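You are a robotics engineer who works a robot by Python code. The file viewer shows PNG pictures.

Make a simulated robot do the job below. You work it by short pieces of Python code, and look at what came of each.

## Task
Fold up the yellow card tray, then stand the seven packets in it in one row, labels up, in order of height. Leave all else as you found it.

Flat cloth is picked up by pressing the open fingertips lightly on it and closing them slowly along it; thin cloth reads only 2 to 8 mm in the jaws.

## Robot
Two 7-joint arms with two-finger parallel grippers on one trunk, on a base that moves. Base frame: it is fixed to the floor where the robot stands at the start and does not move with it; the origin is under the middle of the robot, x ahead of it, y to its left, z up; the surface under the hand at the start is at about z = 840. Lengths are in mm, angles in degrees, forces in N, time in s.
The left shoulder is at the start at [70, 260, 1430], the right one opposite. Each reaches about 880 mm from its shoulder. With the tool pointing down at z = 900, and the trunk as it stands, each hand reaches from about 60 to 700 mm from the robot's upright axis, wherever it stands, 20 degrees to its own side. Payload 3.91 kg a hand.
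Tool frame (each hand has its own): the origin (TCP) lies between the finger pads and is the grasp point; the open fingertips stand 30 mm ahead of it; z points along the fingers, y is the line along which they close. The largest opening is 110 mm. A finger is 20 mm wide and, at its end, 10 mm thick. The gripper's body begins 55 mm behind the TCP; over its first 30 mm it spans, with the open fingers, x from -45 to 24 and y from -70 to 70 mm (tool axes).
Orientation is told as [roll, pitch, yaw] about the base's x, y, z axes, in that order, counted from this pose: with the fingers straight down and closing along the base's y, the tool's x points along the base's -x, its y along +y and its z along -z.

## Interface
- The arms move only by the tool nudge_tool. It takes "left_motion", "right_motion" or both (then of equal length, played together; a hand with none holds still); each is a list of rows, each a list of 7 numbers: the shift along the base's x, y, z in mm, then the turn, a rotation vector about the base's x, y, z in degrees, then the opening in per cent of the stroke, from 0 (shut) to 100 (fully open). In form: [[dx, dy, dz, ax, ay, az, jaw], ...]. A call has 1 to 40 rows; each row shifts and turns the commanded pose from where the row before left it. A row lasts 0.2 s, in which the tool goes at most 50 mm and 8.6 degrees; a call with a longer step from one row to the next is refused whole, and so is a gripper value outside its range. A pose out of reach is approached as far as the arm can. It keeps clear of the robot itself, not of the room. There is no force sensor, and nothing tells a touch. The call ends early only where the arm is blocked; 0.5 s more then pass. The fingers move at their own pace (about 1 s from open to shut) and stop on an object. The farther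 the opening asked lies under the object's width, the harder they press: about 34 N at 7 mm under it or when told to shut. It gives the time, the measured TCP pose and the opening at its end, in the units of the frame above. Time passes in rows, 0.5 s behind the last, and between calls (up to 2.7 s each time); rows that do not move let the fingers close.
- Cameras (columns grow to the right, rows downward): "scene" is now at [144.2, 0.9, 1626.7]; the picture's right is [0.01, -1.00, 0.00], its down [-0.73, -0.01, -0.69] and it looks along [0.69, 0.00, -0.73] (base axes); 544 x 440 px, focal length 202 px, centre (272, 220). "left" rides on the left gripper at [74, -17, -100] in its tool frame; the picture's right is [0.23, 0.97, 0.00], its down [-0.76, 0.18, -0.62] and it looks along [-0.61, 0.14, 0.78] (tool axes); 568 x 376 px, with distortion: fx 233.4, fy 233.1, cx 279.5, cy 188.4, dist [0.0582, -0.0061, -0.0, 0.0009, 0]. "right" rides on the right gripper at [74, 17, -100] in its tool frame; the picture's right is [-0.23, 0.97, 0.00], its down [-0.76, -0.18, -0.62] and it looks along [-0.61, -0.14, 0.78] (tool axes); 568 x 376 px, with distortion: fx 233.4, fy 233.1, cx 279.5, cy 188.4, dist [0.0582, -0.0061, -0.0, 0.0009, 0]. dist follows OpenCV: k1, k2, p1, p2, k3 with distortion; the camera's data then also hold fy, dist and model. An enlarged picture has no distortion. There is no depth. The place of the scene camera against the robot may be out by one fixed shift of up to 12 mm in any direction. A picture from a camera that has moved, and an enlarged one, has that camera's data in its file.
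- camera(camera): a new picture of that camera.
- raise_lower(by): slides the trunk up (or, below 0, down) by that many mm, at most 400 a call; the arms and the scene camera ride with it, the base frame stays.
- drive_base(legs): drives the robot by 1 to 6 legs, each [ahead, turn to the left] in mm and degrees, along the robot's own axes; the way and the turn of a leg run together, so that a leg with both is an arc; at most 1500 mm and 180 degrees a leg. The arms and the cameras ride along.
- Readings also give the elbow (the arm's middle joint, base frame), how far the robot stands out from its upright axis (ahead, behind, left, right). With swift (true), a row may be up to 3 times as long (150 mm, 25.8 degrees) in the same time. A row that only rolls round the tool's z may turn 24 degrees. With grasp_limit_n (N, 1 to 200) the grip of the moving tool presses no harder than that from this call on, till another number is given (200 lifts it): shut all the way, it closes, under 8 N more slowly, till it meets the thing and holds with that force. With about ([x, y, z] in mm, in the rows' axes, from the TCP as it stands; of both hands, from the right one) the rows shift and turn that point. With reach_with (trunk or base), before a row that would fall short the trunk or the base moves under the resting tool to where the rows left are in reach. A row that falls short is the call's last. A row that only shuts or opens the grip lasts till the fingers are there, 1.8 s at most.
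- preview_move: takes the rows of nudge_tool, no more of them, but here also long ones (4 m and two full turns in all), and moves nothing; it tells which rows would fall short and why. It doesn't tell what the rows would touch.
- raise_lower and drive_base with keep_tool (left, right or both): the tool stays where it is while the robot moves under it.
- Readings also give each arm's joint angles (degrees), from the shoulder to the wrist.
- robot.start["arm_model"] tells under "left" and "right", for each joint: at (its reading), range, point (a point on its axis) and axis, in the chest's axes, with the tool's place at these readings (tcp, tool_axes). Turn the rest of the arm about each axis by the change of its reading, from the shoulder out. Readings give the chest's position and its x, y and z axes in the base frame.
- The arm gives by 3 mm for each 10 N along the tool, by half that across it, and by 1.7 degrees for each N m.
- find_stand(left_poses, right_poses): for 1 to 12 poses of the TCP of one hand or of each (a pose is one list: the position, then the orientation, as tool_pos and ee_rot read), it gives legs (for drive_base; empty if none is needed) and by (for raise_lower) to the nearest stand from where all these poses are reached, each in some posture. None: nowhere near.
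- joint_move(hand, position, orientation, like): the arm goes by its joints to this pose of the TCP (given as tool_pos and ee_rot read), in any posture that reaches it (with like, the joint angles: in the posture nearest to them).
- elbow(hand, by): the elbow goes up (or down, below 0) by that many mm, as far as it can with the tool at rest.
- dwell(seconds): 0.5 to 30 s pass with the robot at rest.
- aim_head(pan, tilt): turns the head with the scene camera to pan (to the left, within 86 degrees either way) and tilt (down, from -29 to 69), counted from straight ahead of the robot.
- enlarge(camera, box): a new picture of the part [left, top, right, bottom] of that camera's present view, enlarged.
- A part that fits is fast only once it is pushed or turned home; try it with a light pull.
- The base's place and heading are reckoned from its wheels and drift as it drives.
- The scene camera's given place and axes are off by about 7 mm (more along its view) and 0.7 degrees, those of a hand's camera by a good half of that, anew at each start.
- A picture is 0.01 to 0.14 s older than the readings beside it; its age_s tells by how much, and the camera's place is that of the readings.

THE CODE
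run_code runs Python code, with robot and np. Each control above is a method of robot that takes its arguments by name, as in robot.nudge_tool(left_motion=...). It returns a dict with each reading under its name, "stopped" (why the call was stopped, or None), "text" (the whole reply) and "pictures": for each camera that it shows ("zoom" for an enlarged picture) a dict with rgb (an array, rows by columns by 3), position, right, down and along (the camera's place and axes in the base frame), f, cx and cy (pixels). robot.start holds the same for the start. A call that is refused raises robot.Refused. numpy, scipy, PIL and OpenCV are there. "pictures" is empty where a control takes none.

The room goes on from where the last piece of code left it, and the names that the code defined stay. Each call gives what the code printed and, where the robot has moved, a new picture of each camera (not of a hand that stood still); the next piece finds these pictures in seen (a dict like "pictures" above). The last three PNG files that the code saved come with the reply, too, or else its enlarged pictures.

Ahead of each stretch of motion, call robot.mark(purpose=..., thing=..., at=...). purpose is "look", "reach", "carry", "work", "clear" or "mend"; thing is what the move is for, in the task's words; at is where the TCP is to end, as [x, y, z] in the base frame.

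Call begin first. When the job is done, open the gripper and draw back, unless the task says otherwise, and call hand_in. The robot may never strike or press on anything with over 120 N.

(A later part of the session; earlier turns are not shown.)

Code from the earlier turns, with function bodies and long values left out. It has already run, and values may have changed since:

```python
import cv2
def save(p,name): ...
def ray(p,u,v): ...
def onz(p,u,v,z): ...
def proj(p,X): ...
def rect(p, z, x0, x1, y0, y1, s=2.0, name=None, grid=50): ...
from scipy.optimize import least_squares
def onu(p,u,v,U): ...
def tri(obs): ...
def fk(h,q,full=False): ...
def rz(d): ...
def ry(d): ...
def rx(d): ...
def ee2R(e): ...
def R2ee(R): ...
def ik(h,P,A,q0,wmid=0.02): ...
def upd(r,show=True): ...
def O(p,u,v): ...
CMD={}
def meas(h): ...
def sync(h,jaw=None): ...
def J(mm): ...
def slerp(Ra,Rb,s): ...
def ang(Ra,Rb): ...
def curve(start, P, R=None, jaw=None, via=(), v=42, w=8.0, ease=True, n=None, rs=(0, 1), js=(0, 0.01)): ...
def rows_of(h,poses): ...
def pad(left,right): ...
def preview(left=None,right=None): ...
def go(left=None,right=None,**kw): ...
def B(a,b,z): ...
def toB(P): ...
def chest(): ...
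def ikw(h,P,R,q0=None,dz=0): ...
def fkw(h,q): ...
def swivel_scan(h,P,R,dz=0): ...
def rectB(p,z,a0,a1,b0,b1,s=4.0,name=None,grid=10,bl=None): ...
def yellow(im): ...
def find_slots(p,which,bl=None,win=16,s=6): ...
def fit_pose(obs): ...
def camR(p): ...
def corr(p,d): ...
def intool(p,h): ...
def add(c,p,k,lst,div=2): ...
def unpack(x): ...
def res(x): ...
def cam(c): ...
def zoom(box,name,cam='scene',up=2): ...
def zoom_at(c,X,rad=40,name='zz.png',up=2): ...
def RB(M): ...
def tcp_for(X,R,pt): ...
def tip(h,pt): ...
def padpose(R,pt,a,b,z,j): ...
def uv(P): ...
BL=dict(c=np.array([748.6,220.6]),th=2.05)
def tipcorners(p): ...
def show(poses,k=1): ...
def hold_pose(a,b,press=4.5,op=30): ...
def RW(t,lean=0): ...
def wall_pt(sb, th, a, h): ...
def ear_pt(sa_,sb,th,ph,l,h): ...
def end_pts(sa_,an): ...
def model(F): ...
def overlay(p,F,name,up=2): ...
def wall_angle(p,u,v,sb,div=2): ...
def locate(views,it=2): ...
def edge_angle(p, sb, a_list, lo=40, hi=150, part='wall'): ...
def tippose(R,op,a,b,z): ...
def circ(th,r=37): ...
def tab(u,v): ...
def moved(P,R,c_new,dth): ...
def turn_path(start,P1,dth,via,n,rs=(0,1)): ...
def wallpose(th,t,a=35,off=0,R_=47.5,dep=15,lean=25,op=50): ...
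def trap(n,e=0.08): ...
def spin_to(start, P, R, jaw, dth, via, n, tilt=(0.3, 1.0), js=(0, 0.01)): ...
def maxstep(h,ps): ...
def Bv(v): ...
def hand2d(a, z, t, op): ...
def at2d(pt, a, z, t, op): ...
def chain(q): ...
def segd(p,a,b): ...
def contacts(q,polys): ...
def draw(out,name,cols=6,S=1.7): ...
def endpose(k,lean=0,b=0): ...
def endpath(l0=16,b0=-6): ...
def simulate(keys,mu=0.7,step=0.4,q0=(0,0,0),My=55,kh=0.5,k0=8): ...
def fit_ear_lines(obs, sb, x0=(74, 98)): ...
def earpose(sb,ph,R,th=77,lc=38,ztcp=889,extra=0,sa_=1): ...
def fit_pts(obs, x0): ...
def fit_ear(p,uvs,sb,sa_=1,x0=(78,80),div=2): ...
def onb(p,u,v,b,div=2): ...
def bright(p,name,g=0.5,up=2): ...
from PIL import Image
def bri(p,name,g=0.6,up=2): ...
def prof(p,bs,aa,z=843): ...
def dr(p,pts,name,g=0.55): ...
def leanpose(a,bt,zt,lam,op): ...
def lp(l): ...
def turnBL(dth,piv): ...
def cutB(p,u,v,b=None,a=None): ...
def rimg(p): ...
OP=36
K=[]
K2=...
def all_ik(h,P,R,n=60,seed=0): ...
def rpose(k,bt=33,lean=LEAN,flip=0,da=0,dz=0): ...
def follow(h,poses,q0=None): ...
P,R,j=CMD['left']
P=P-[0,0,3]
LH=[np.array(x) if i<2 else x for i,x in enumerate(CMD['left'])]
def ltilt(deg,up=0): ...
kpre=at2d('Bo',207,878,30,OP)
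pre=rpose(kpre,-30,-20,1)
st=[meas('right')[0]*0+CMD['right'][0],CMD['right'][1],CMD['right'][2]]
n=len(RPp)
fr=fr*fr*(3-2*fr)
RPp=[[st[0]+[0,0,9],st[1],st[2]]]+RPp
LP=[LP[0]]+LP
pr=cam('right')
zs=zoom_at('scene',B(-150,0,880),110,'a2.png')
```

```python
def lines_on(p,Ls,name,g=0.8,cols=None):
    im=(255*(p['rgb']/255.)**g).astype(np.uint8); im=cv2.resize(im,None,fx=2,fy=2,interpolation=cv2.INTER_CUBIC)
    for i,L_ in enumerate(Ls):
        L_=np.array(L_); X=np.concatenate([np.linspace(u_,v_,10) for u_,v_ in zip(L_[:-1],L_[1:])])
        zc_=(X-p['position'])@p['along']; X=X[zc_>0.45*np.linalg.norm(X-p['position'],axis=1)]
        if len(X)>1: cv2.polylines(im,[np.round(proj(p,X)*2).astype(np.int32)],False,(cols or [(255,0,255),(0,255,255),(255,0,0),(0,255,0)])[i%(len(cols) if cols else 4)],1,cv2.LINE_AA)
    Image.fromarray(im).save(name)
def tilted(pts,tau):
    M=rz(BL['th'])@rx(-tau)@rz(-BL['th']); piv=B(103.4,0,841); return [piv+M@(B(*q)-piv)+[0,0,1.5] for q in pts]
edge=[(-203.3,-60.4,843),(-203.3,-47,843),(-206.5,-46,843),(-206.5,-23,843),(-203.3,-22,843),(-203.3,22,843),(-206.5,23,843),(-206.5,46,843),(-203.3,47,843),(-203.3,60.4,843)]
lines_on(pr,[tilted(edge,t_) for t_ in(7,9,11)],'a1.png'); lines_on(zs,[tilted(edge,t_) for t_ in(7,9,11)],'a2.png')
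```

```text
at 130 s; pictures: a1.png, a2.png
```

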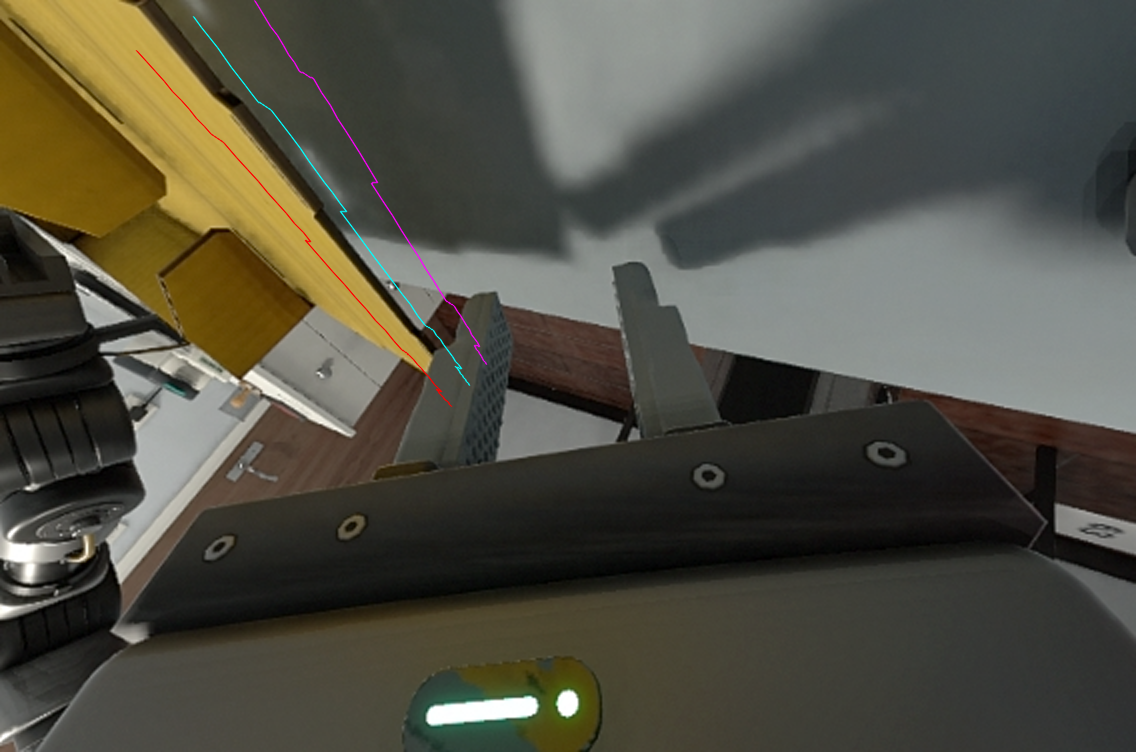

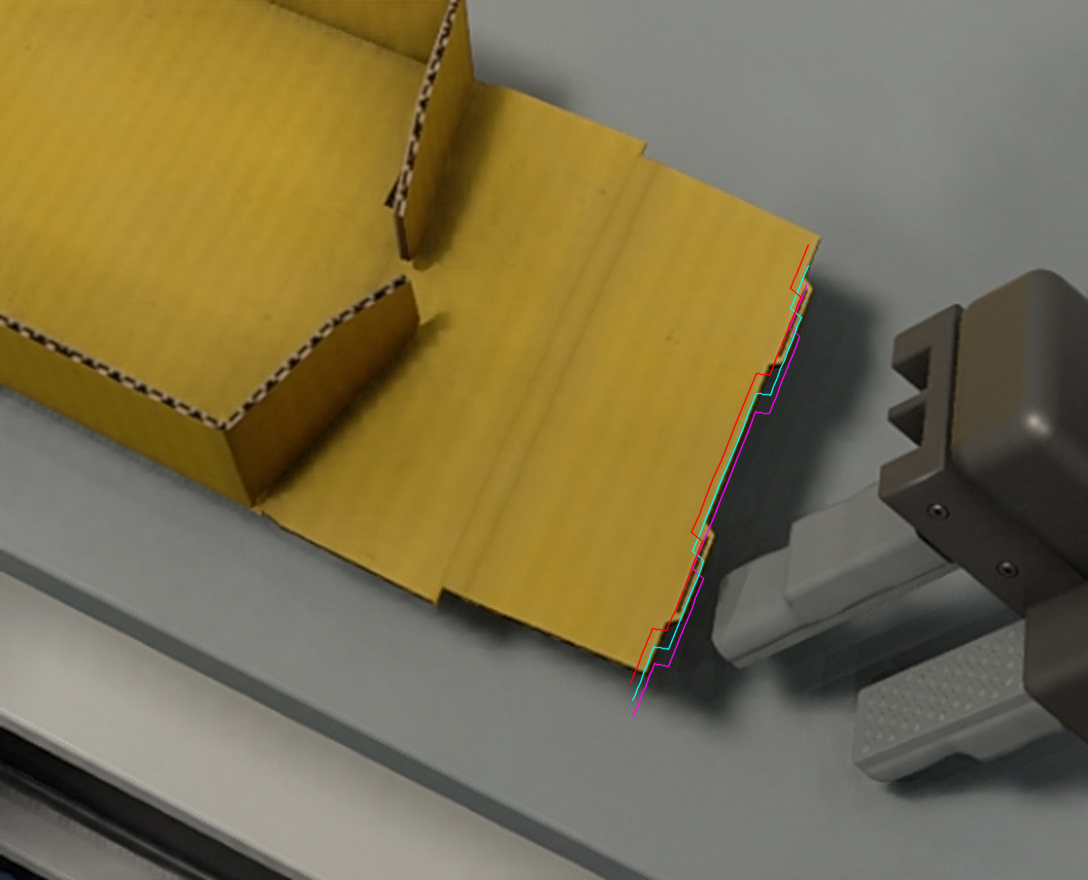

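```python
ks=[at2d('Bo',*q,30,OP) for q in((200,878),(193,879),(190.5,880.5),(189,882),(186,886.5))]+K[1:8]
lts=[11,9.5,6.5,3.5,1,-0.5,-1.5]+[-1.5]*5
leans=np.linspace(-20,-52,len(ks)+1)[1:]
RPp=[rpose(k,-30-3*(i+1)/len(ks),l,1,da=1.5) for i,(k,l) in enumerate(zip(ks,leans))]
LP=[ltilt(t_,1.5*max(t_,0)/11-0.5*(t_<0)) for t_ in lts]
robot.mark(purpose='work',thing='card tray: fold up the right end wall',at=[float(x) for x in RPp[-1][0]])
r=go(left=LP,right=RPp)
pr=cam('right'); bri(pr,'a1.png',0.8)
zs=zoom_at('scene',B(-100,0,880),90,'a2.png')
```

```text
t 133.3 stopped None
  left [812.1 387.3 877.9] [  2.4 -52.  -25.1] 9.1 [55, 33, -111, 97, 16, -42, 74]
  right [698.6 181.3 944.1] [ -43.   -42.7 -171. ] 35.5 [72, 25, -111, 83, -40, 41, -13]
  chest [281.0, 214.2, 1358.8] [280.1, 213.4, 5.3]
  err left [ 2.3 -2.   2. ] [-0.  -0.   0.3]
  err right [-0.7 -0.5  2. ] [-0.1 -0.3 -0. ]
at 133 s; pictures: scene, right, left, a1.png, a2.png
```

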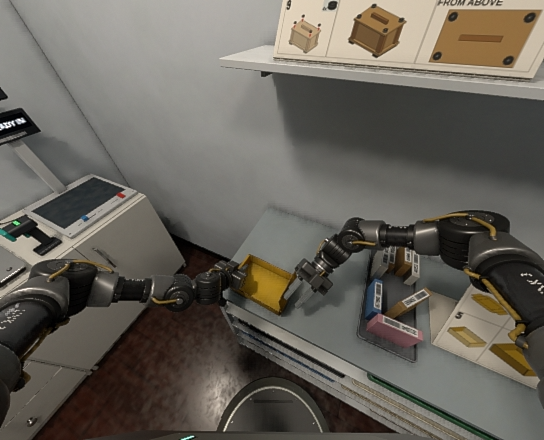

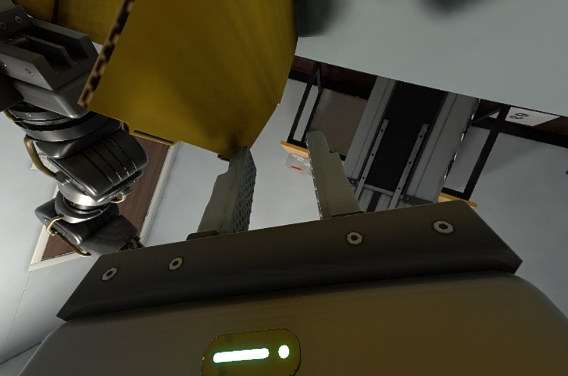

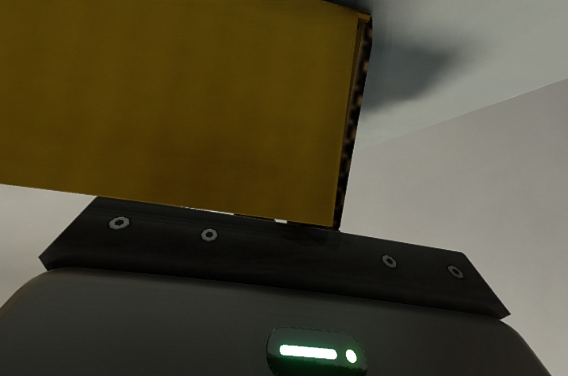

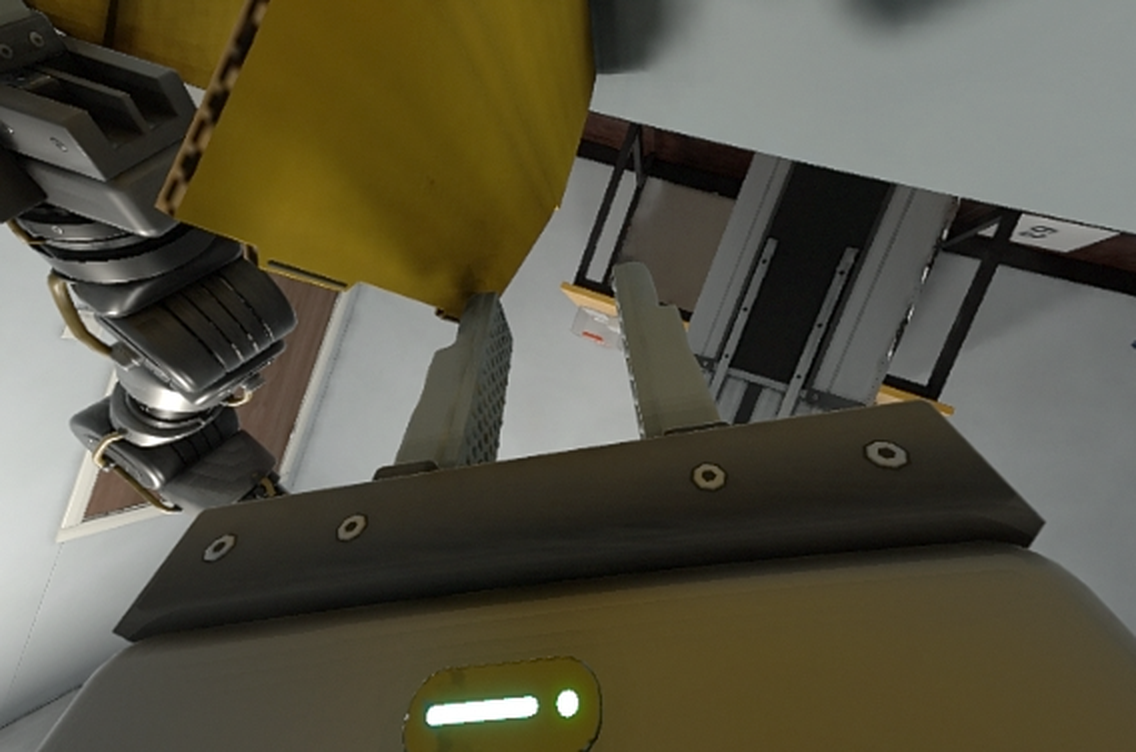

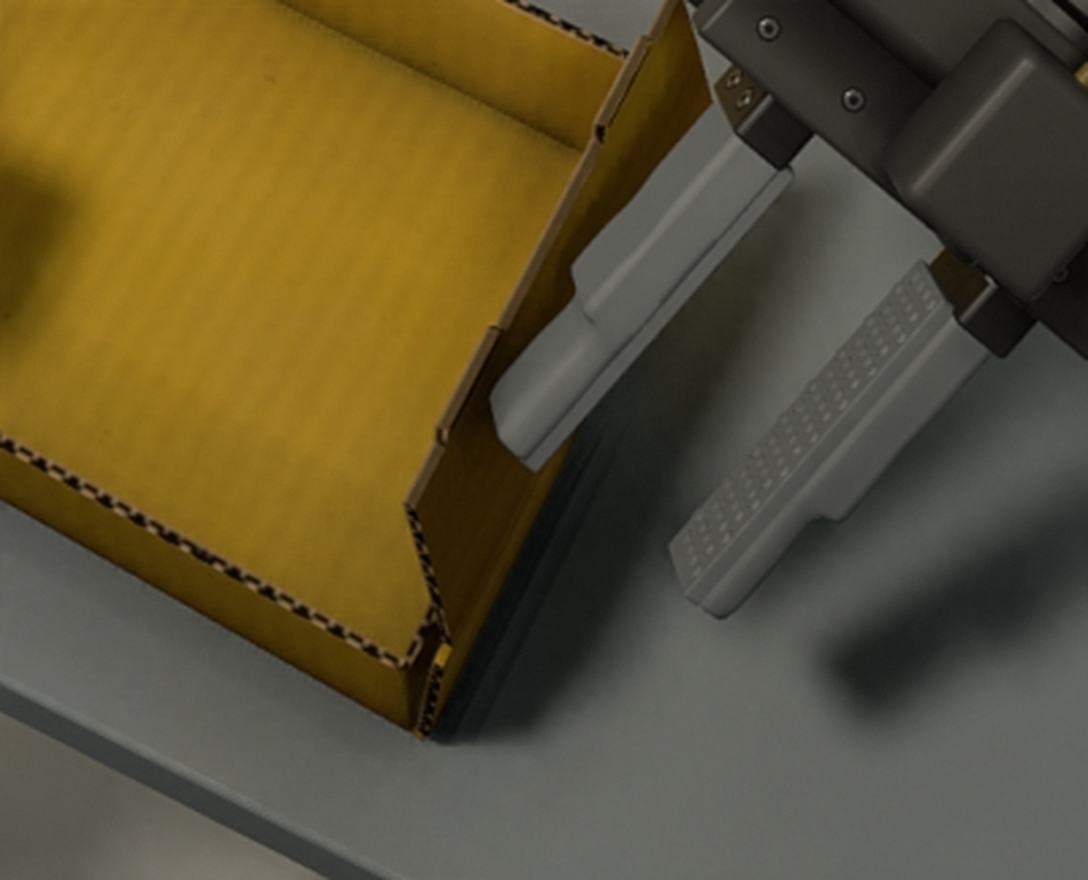

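```python
def fold_pts(q,tau=0):
    N,d=chain(np.array(q,float))   # mirrored frame: a'
    return N,d
def Bt(a,b,z,x):
    c=BL['c']+x[:2]; th=BL['th']+x[2]; tau=x[3]
    v=rz(th)@rx(-tau)@np.array([b,a-103.4,z-841]); o=np.r_[c+rz(th)[:2,:2]@np.array([0,103.4]),841]
    return o+v
def feat(nm,x):
    N,d=chain(x[4:7]); sb=-1 if nm[-1]=='N' else 1
    k=nm[:-1]
    if k=='c1': return Bt(-102.3,sb*66,842,x)
    if k=='otop': return Bt(-N[1][0],sb*67,N[1][1],x)
    if k=='h3': return Bt(-N[2][0],sb*63.3,N[2][1],x)
    if k=='tip': return Bt(-N[3][0],sb*60.4,N[3][1],x)
    if k=='tabin': p=N[3]+3.2*d[2]; return Bt(-p[0],sb*23,p[1],x)
    if k=='tabout': p=N[3]+3.2*d[2]; return Bt(-p[0],sb*46,p[1],x)
def fit_fold(obs,q0=(85,8,8)):
    def f(x):
        o=[]
        for p,nm,u,v,s in obs:
            X=feat(nm,x)+(np.r_[rz(BL['th'])[:2,:2]@x[7:9],0] if s else 0)
            dist=np.linalg.norm(X-p['position']); o+=list((proj(p,X).ravel()-np.array([u,v])/2)*dist/p['f'])
        return np.r_[o,0.3*(x[7:9]-[2.5,0]),0.02*(x[5]-x[6]),0.3*x[3]]
    r=least_squares(f,np.r_[0,0,0,0,q0,2.5,0]); x=r.x
    print('shift(b,a)',(rz(-BL['th'])[:2,:2]@x[:2]).round(1),'dth',x[2].round(2),'tau',x[3].round(2),'q',x[4:7].round(),'scene off',x[7:9].round(1),'res',np.abs(r.fun).max().round(1))
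    print(' crease1 in B',toB(Bt(-102.3,-30,842,x)).round(1),toB(Bt(-102.3,30,842,x)).round(1),'chain',chain(x[4:7])[0].round(1).tolist())
    return x
x=fit_fold([(zs,'c1N',420,735,1),(zs,'otopN',440,668,1),(zs,'tipN',409,506,1),(zs,'taboutN',441,430,1),(zs,'tabinN',492,330,1),(zs,'tabinF',602,126,1),
            (pr,'tipF',163,210,0),(pr,'otopN',555,206,0),(pr,'c1N',594,76,0),(pr,'tabinF',338,291,0),(pr,'taboutF',258,266,0)])
print('Bo',toB(tip('right',[10,-28,30])).round(1),toB(tip('right',[10,28,30])).round(1))
zr=zoom([230,10,330,130],'a1.png','right',2); bri(zr,'a1.png')
```

```text
shift(b,a) [ 5.5 -2.5] dth 0.15 tau 0.07 q [87. 13.  3.] scene off [0.4 0.1] res 1.4
 crease1 in B [-104.9  -24.2  842.2] [-104.7   35.8  842.2] chain [[102.3, 842.0], [105.2, 890.6], [104.1, 896.7], [93.9, 941.7]]
Bo [-98.3 -27.2 935.2] [-146.7  -27.   907.2]
at 133 s; pictures: a1.png
```

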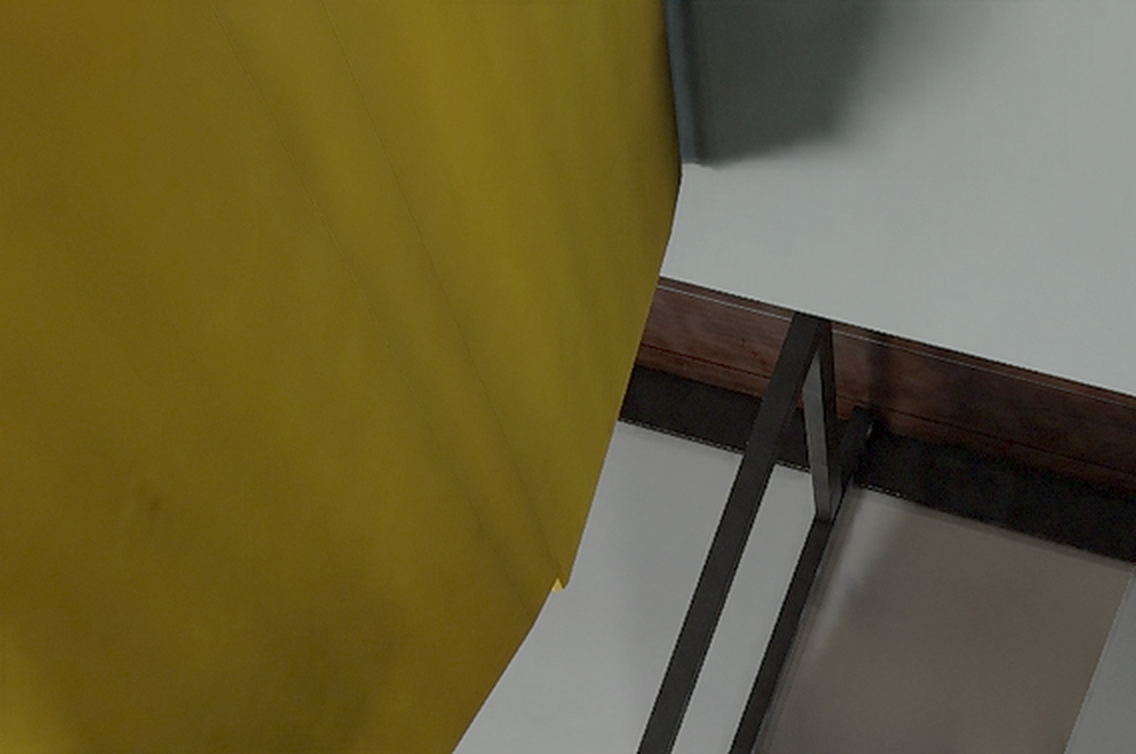

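```python
BL['c']=BL['c']+x[:2]; BL['th']+=x[2]
BT=toB(CMD['right'][0]+30*CMD['right'][1][:,2])[1]; print('BT',BT)
def rp(k,da=0.7,dz=-1.5): return rpose(k,BT,-52,1,da=da,dz=dz)
ks=[at2d('Bo',91,932.5,30,OP)]+K[8:]
RPp=[rp(k) for k in ks]
robot.mark(purpose='work',thing='card tray: roll the right inner wall over',at=[float(x_) for x_ in RPp[-1][0]])
r=go(right=RPp)
pr=cam('right'); bri(pr,'a1.png',0.8)
zs=zoom_at('scene',B(-85,-10,880),70,'a2.png')
```

```text
BT -38.81586157254201
t 134.7 stopped None
  left [811.9 387.1 877.8] [  2.3 -52.  -25. ] 9.1 [55, 33, -111, 97, 16, -42, 75]
  right [710.3 207.7 921.6] [ -43.5  -42.7 -170.5] 35.8 [70, 19, -112, 74, -39, 44, -15]
  chest [280.7, 214.0, 1358.8] [280.1, 213.4, 5.3]
  err left [ 2.1 -2.2  1.9] [-0.1  0.   0.3]
  err right [-0.8 -1.4  1. ] [ 0.3 -0.3 -0. ]
at 135 s; pictures: scene, right, a1.png, a2.png
```

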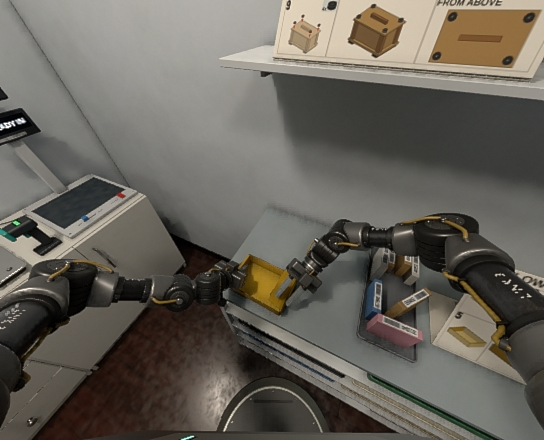

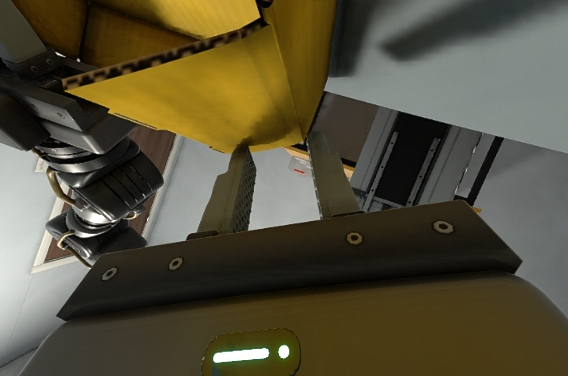

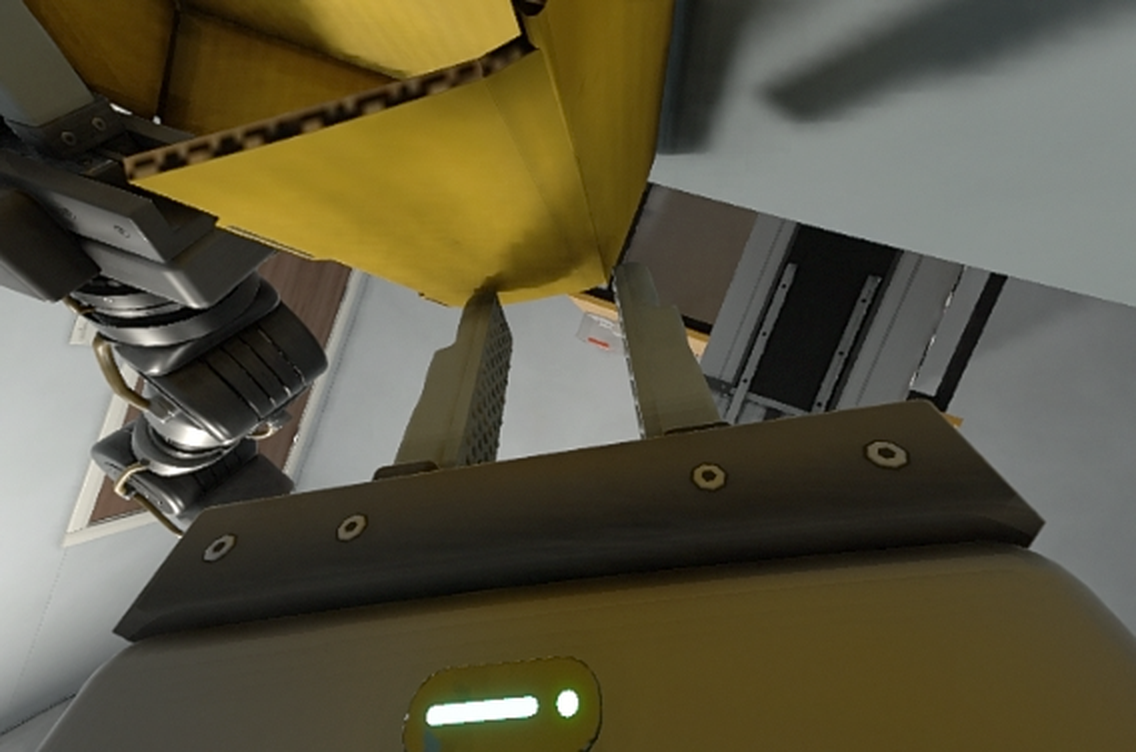

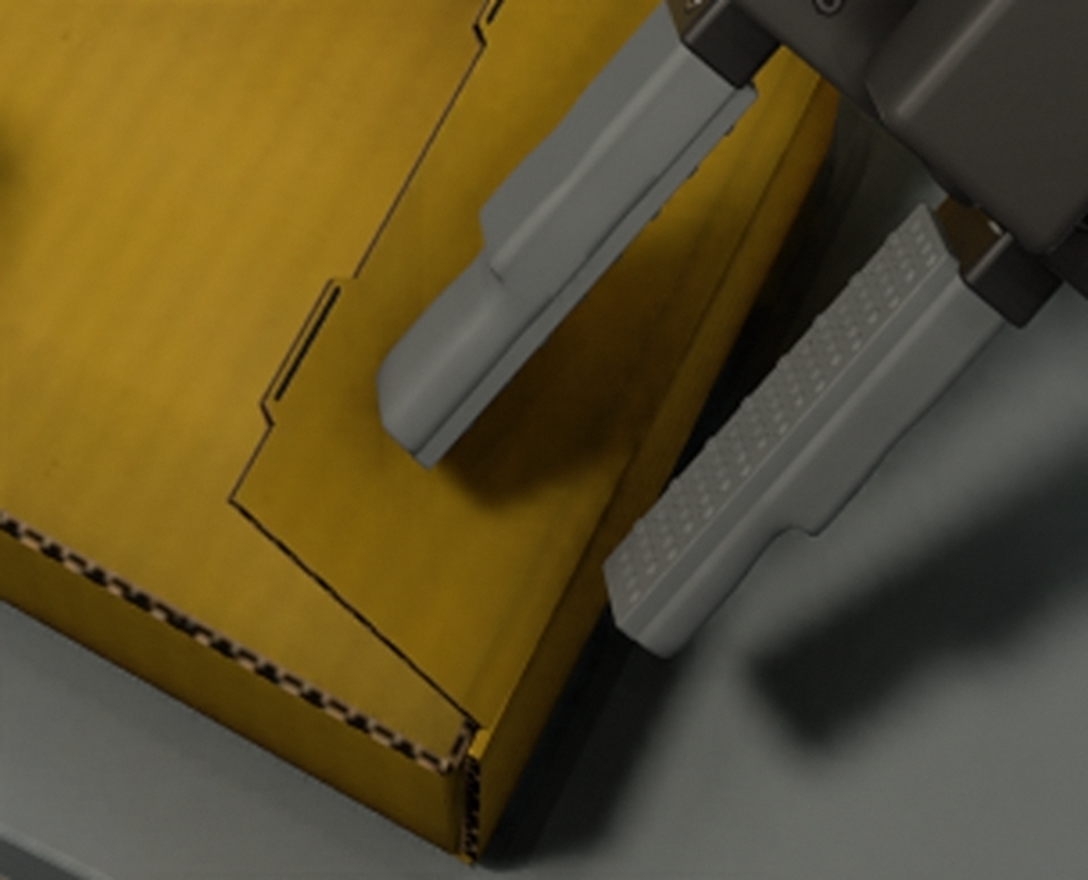

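```python
x=fit_fold([(zs,'c1N',468,862,1),(zs,'otopN',475,757,1),(zs,'tipN',231,500,1),(zs,'taboutN',263,405,1),(zs,'tabinN',332,281,1),(zs,'tabinF',476,28,1),
            (pr,'tipF',128,168,0),(pr,'h3F',484,67,0),(pr,'otopN',606,280,0),(pr,'c1N',650,150,0),(pr,'tabinF',318,257,0),(pr,'taboutF',218,222,0)],(90,55,5))
print('Bp',toB(tip('right',[10,-18,30])).round(1),'Ap',toB(tip('right',[10,18,30])).round(1))
zr=zoom([130,0,300,110],'a1.png','right',2); bri(zr,'a1.png')
zs2=zoom_at('scene',B(-100,-50,880),30,'a2.png'); bri(zs2,'a2.png')
```

```text
shift(b,a) [-1.5  1.9] dth 0.81 tau -0.47 q [90. 37. 23.] scene off [ 1.3 -0.1] res 0.9
 crease1 in B [-100.8  -30.1  840.3] [-100.    29.9  840.3] chain [[102.3, 842.0], [102.2, 890.7], [98.4, 895.6], [58.4, 918.4]]
Bp [-75.4 -32.8 907.9] Ap [-106.5  -32.7  889.7]
at 135 s; pictures: a1.png, a2.png
```

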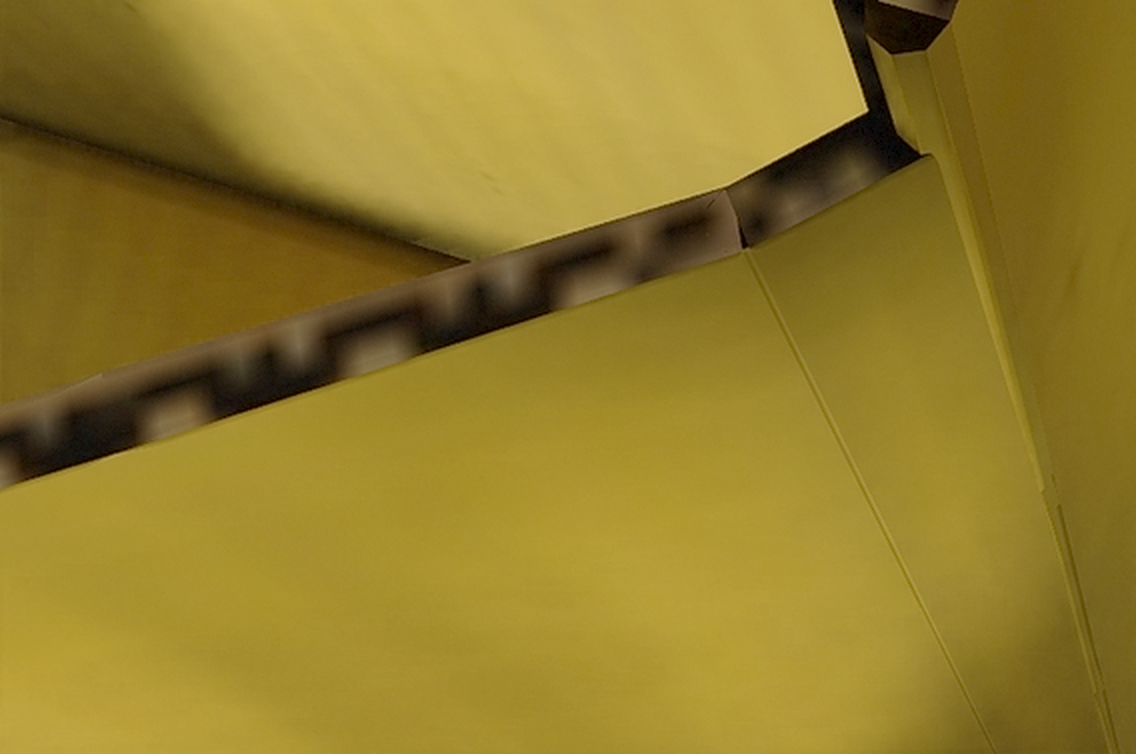

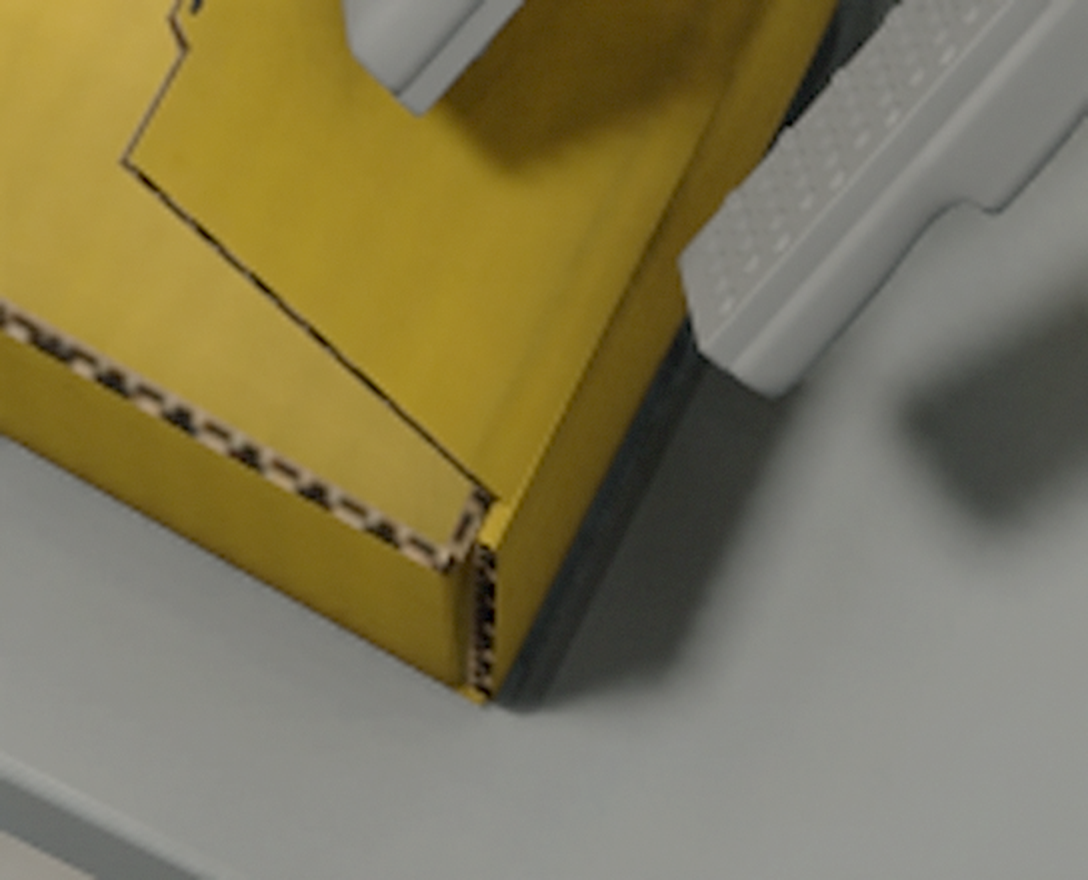

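```python
RPp=[rp(k,da=1.4) for k in K2[:4]]
r=go(right=RPp)
print('Bp',toB(tip('right',[10,-14.6,30])).round(1),'Ap',toB(tip('right',[10,14.6,30])).round(1))
pr=cam('right'); bri(pr,'a1.png',0.8)
zs=zoom_at('scene',B(-85,-20,880),55,'a2.png'); bri(zs,'a2.png',0.8)
```

```text
t 136.1 stopped None
  left [811.9 387.1 877.9] [  2.3 -52.  -25. ] 9.1 [55, 33, -111, 97, 16, -42, 75]
  right [714.2 218.3 902.4] [-13.7 -51.2 167.2] 29.4 [72, 6, -119, 59, -50, 52, -6]
  chest [280.5, 213.8, 1358.8] [280.1, 213.4, 5.3]
  err left [ 2.1 -2.2  2. ] [-0.1  0.   0.3]
  err right [-0.7  0.4  2.5] [ 0.5 -0.2 -0.2]
Bp [-74.6 -33.4 878.5] Ap [-103.5  -33.5  874.2]
at 136 s; pictures: scene, right, a1.png, a2.png
```

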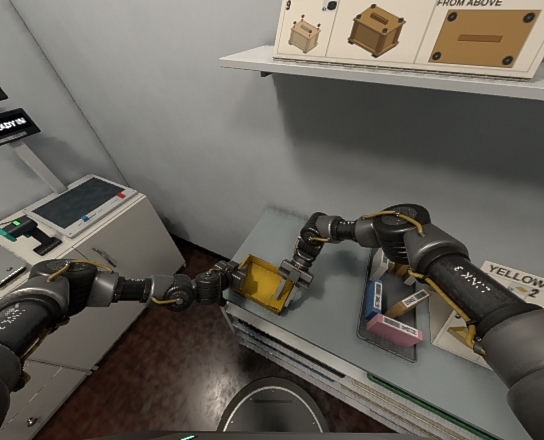

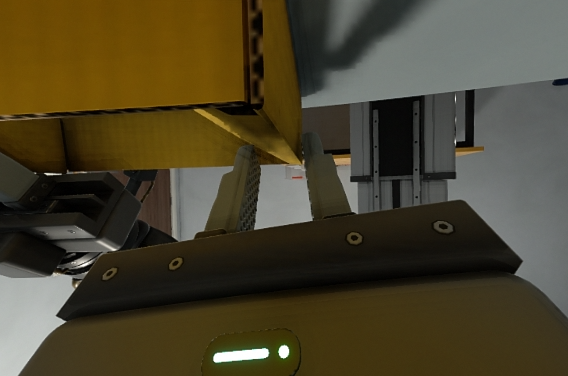

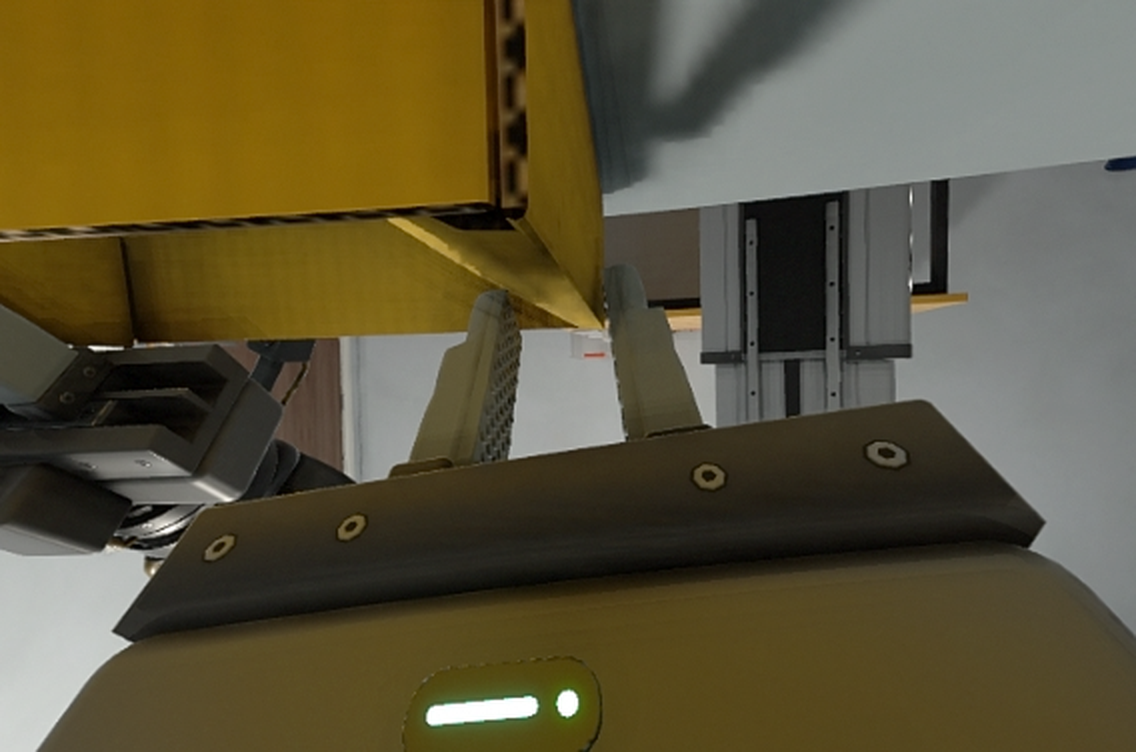

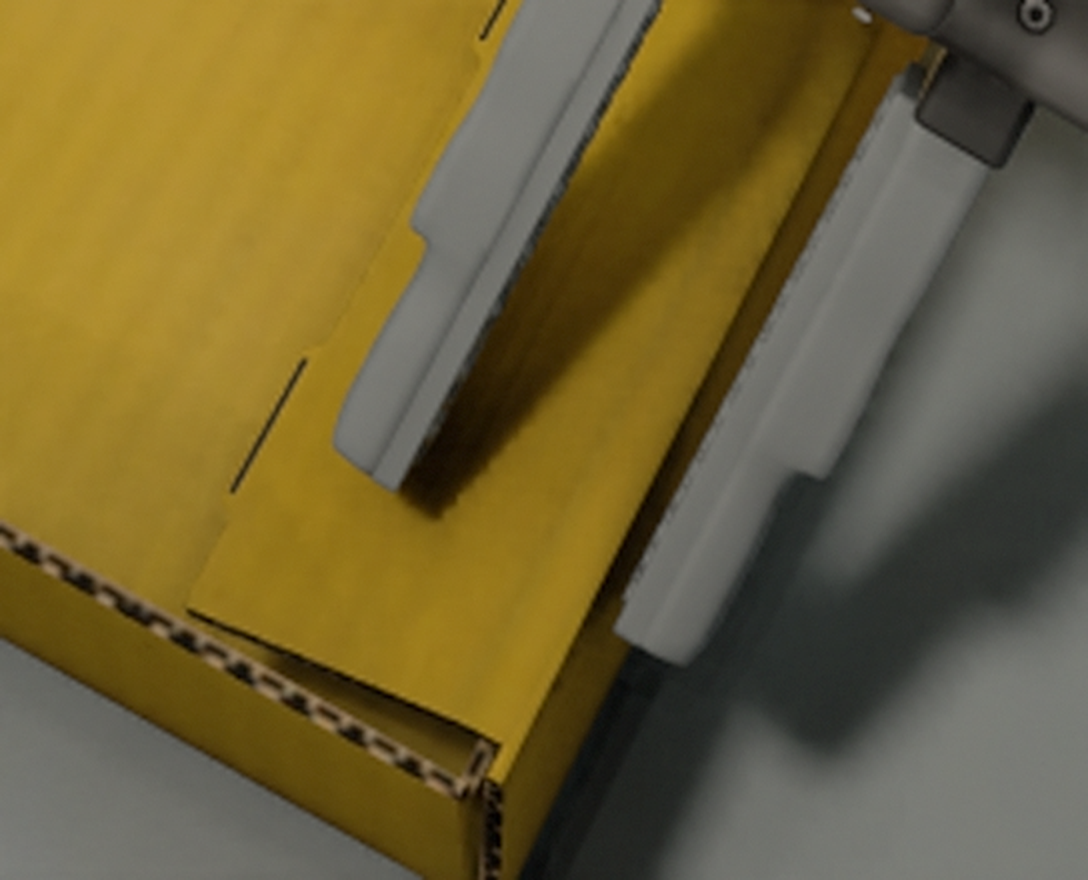

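```python
RPp=[rp(k,da=0.4,dz=-2) for k in K2[4:]]
RPp=[RPp[0],RPp[0],RPp[1],RPp[1],RPp[2]]
RPp[0]=[ (CMD['right'][0]+RPp[1][0])/2, slerp(CMD['right'][1],RPp[1][1],0.5), RPp[1][2]]
RPp[2]=[ (RPp[1][0]+RPp[3][0])/2, slerp(RPp[1][1],RPp[3][1],0.5), RPp[3][2]]
r=go(right=RPp)
print('tip',toB(tip('right',[0,0,30])).round(1),'edge',toB(tip('right',[21,0,-55])).round(1))
pr=cam('right'); bri(pr,'a1.png',0.8)
zs=zoom_at('scene',B(-85,-20,880),55,'a2.png'); bri(zs,'a2.png',0.8)
```

```text
t 137.7 stopped None
  left [809.8 387.6 877.1] [  2.4 -52.  -24.9] 9.1 [55, 33, -111, 97, 15, -42, 75]
  right [713.4 215.5 894.4] [ -2.1 -52.6 158.6] 16.7 [72, 0, -126, 51, -53, 59, -4]
  chest [278.7, 214.3, 1359.6] [280.1, 213.4, 5.3]
  err left [-0.  -1.7  1.2] [-0.  -0.   0.5]
  err right [0.6 2.4 8.8] [1.4 0.1 0.3]
tip [-95.6 -39.4 876.2] edge [-96.   40.9 911.1]
at 138 s; pictures: scene, right, a1.png, a2.png
```

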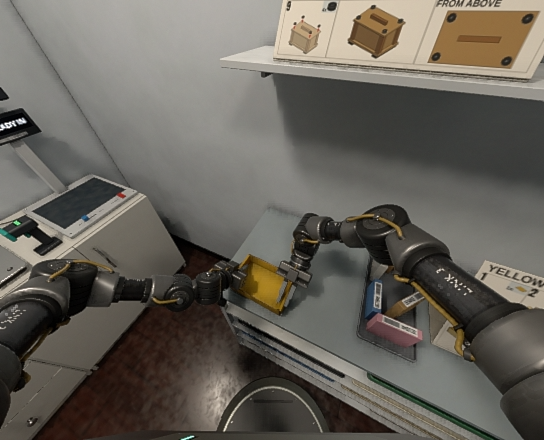

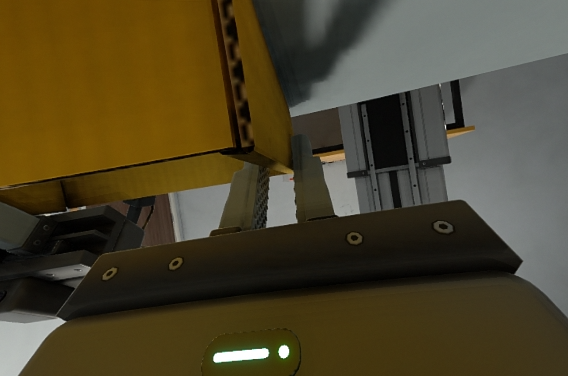

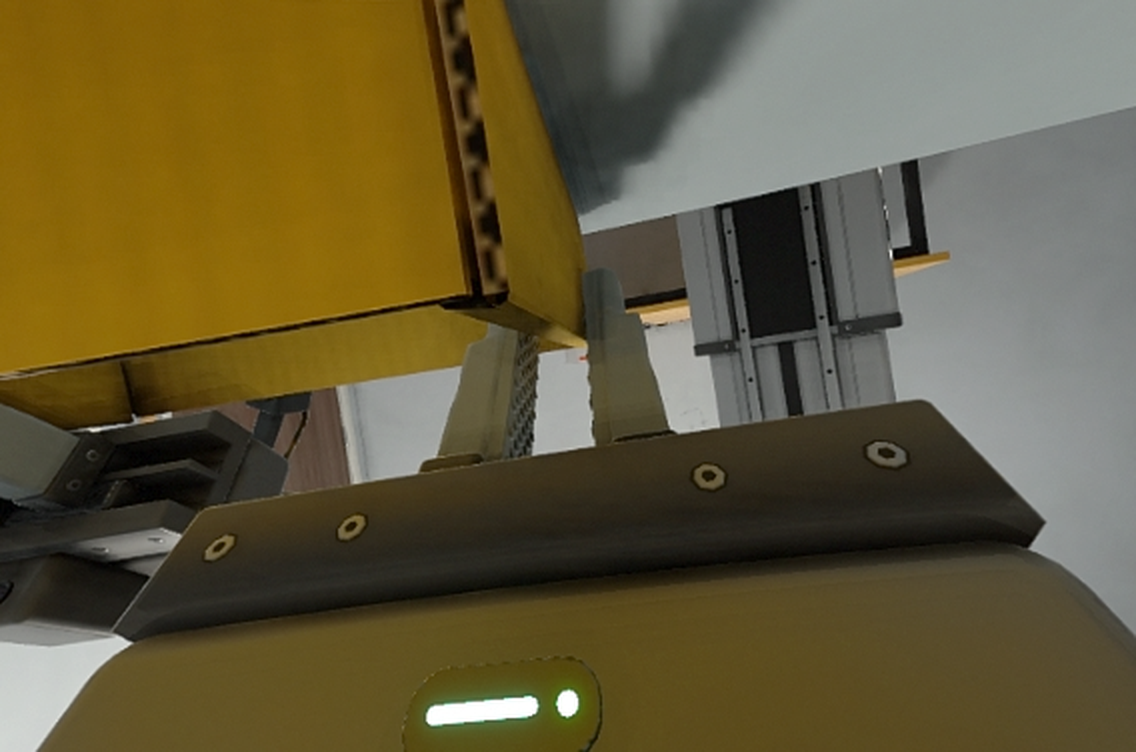

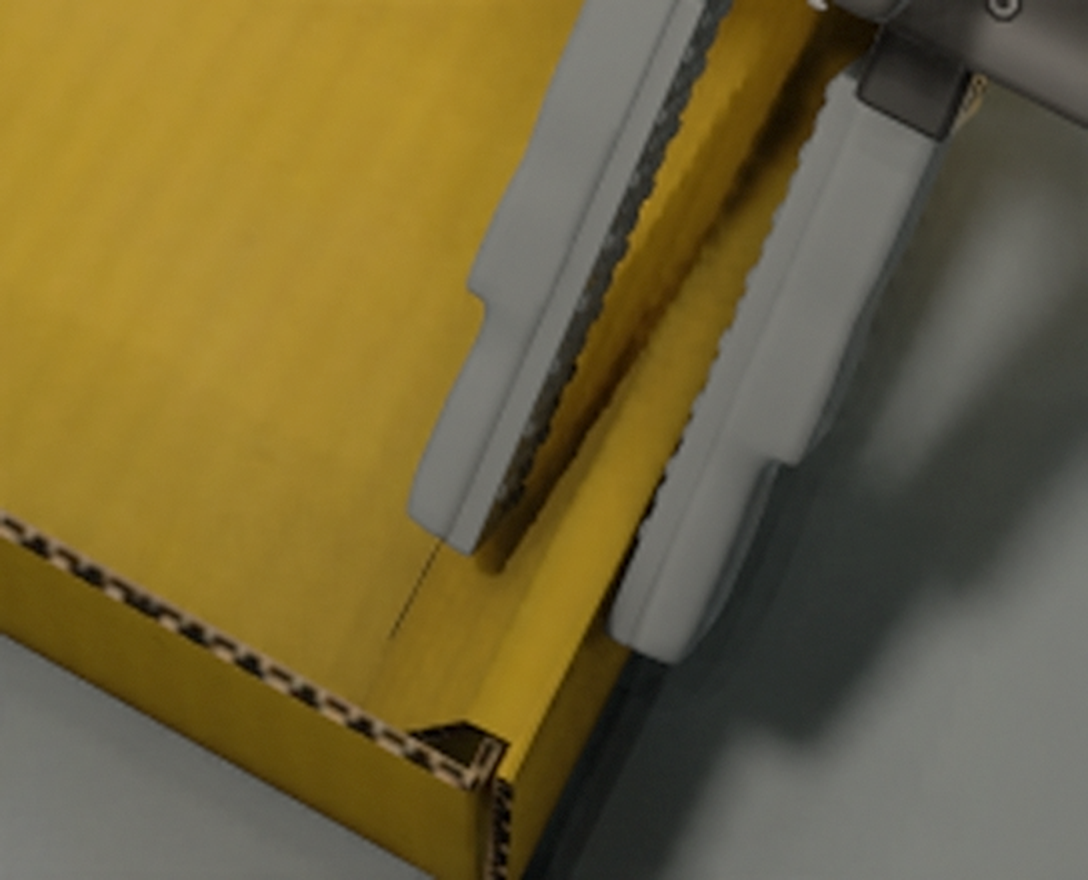

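```python
def rq(ac,ztip,op,t=0): return rpose(np.array([ac,ztip+30,t,op]),BT,-52,1)
print('cmd now',toB(CMD['right'][0]+30*CMD['right'][1][:,2]))
RPp=[rq(96.5,861,22.5),rq(94,857,22.5),rq(93.7,853,22.5)]
r=go(right=RPp)
print('tip',toB(tip('right',[0,0,30])).round(1),'edge',toB(tip('right',[21,0,-55])).round(1))
zq=zoom([190,150,300,220],'a1.png','right',2); bri(zq,'a1.png',0.5)
zs=zoom_at('scene',B(-85,-20,880),55,'a2.png'); bri(zs,'a2.png',0.8)
```

```text
cmd now [-98.35       -38.81586157 867.09209678]
t 138.7 stopped None
  left [809.7 387.1 877. ] [  2.4 -52.  -25. ] 9.1 [55, 33, -111, 97, 16, -42, 75]
  right [713.6 216.3 883.3] [ -0.9 -52.  157.4] 22.3 [71, -1, -128, 48, -52, 60, -4]
  chest [279.8, 214.0, 1359.8] [280.1, 213.4, 5.3]
  err left [-0.1 -2.2  1.1] [-0.  -0.   0.4]
  err right [-1.  -1.1  4.7] [ 0.5 -0.2  0. ]
tip [-94.9 -39.4 864.8] edge [-95.2  40.6 900.6]
at 139 s; pictures: scene, right, a1.png, a2.png
```

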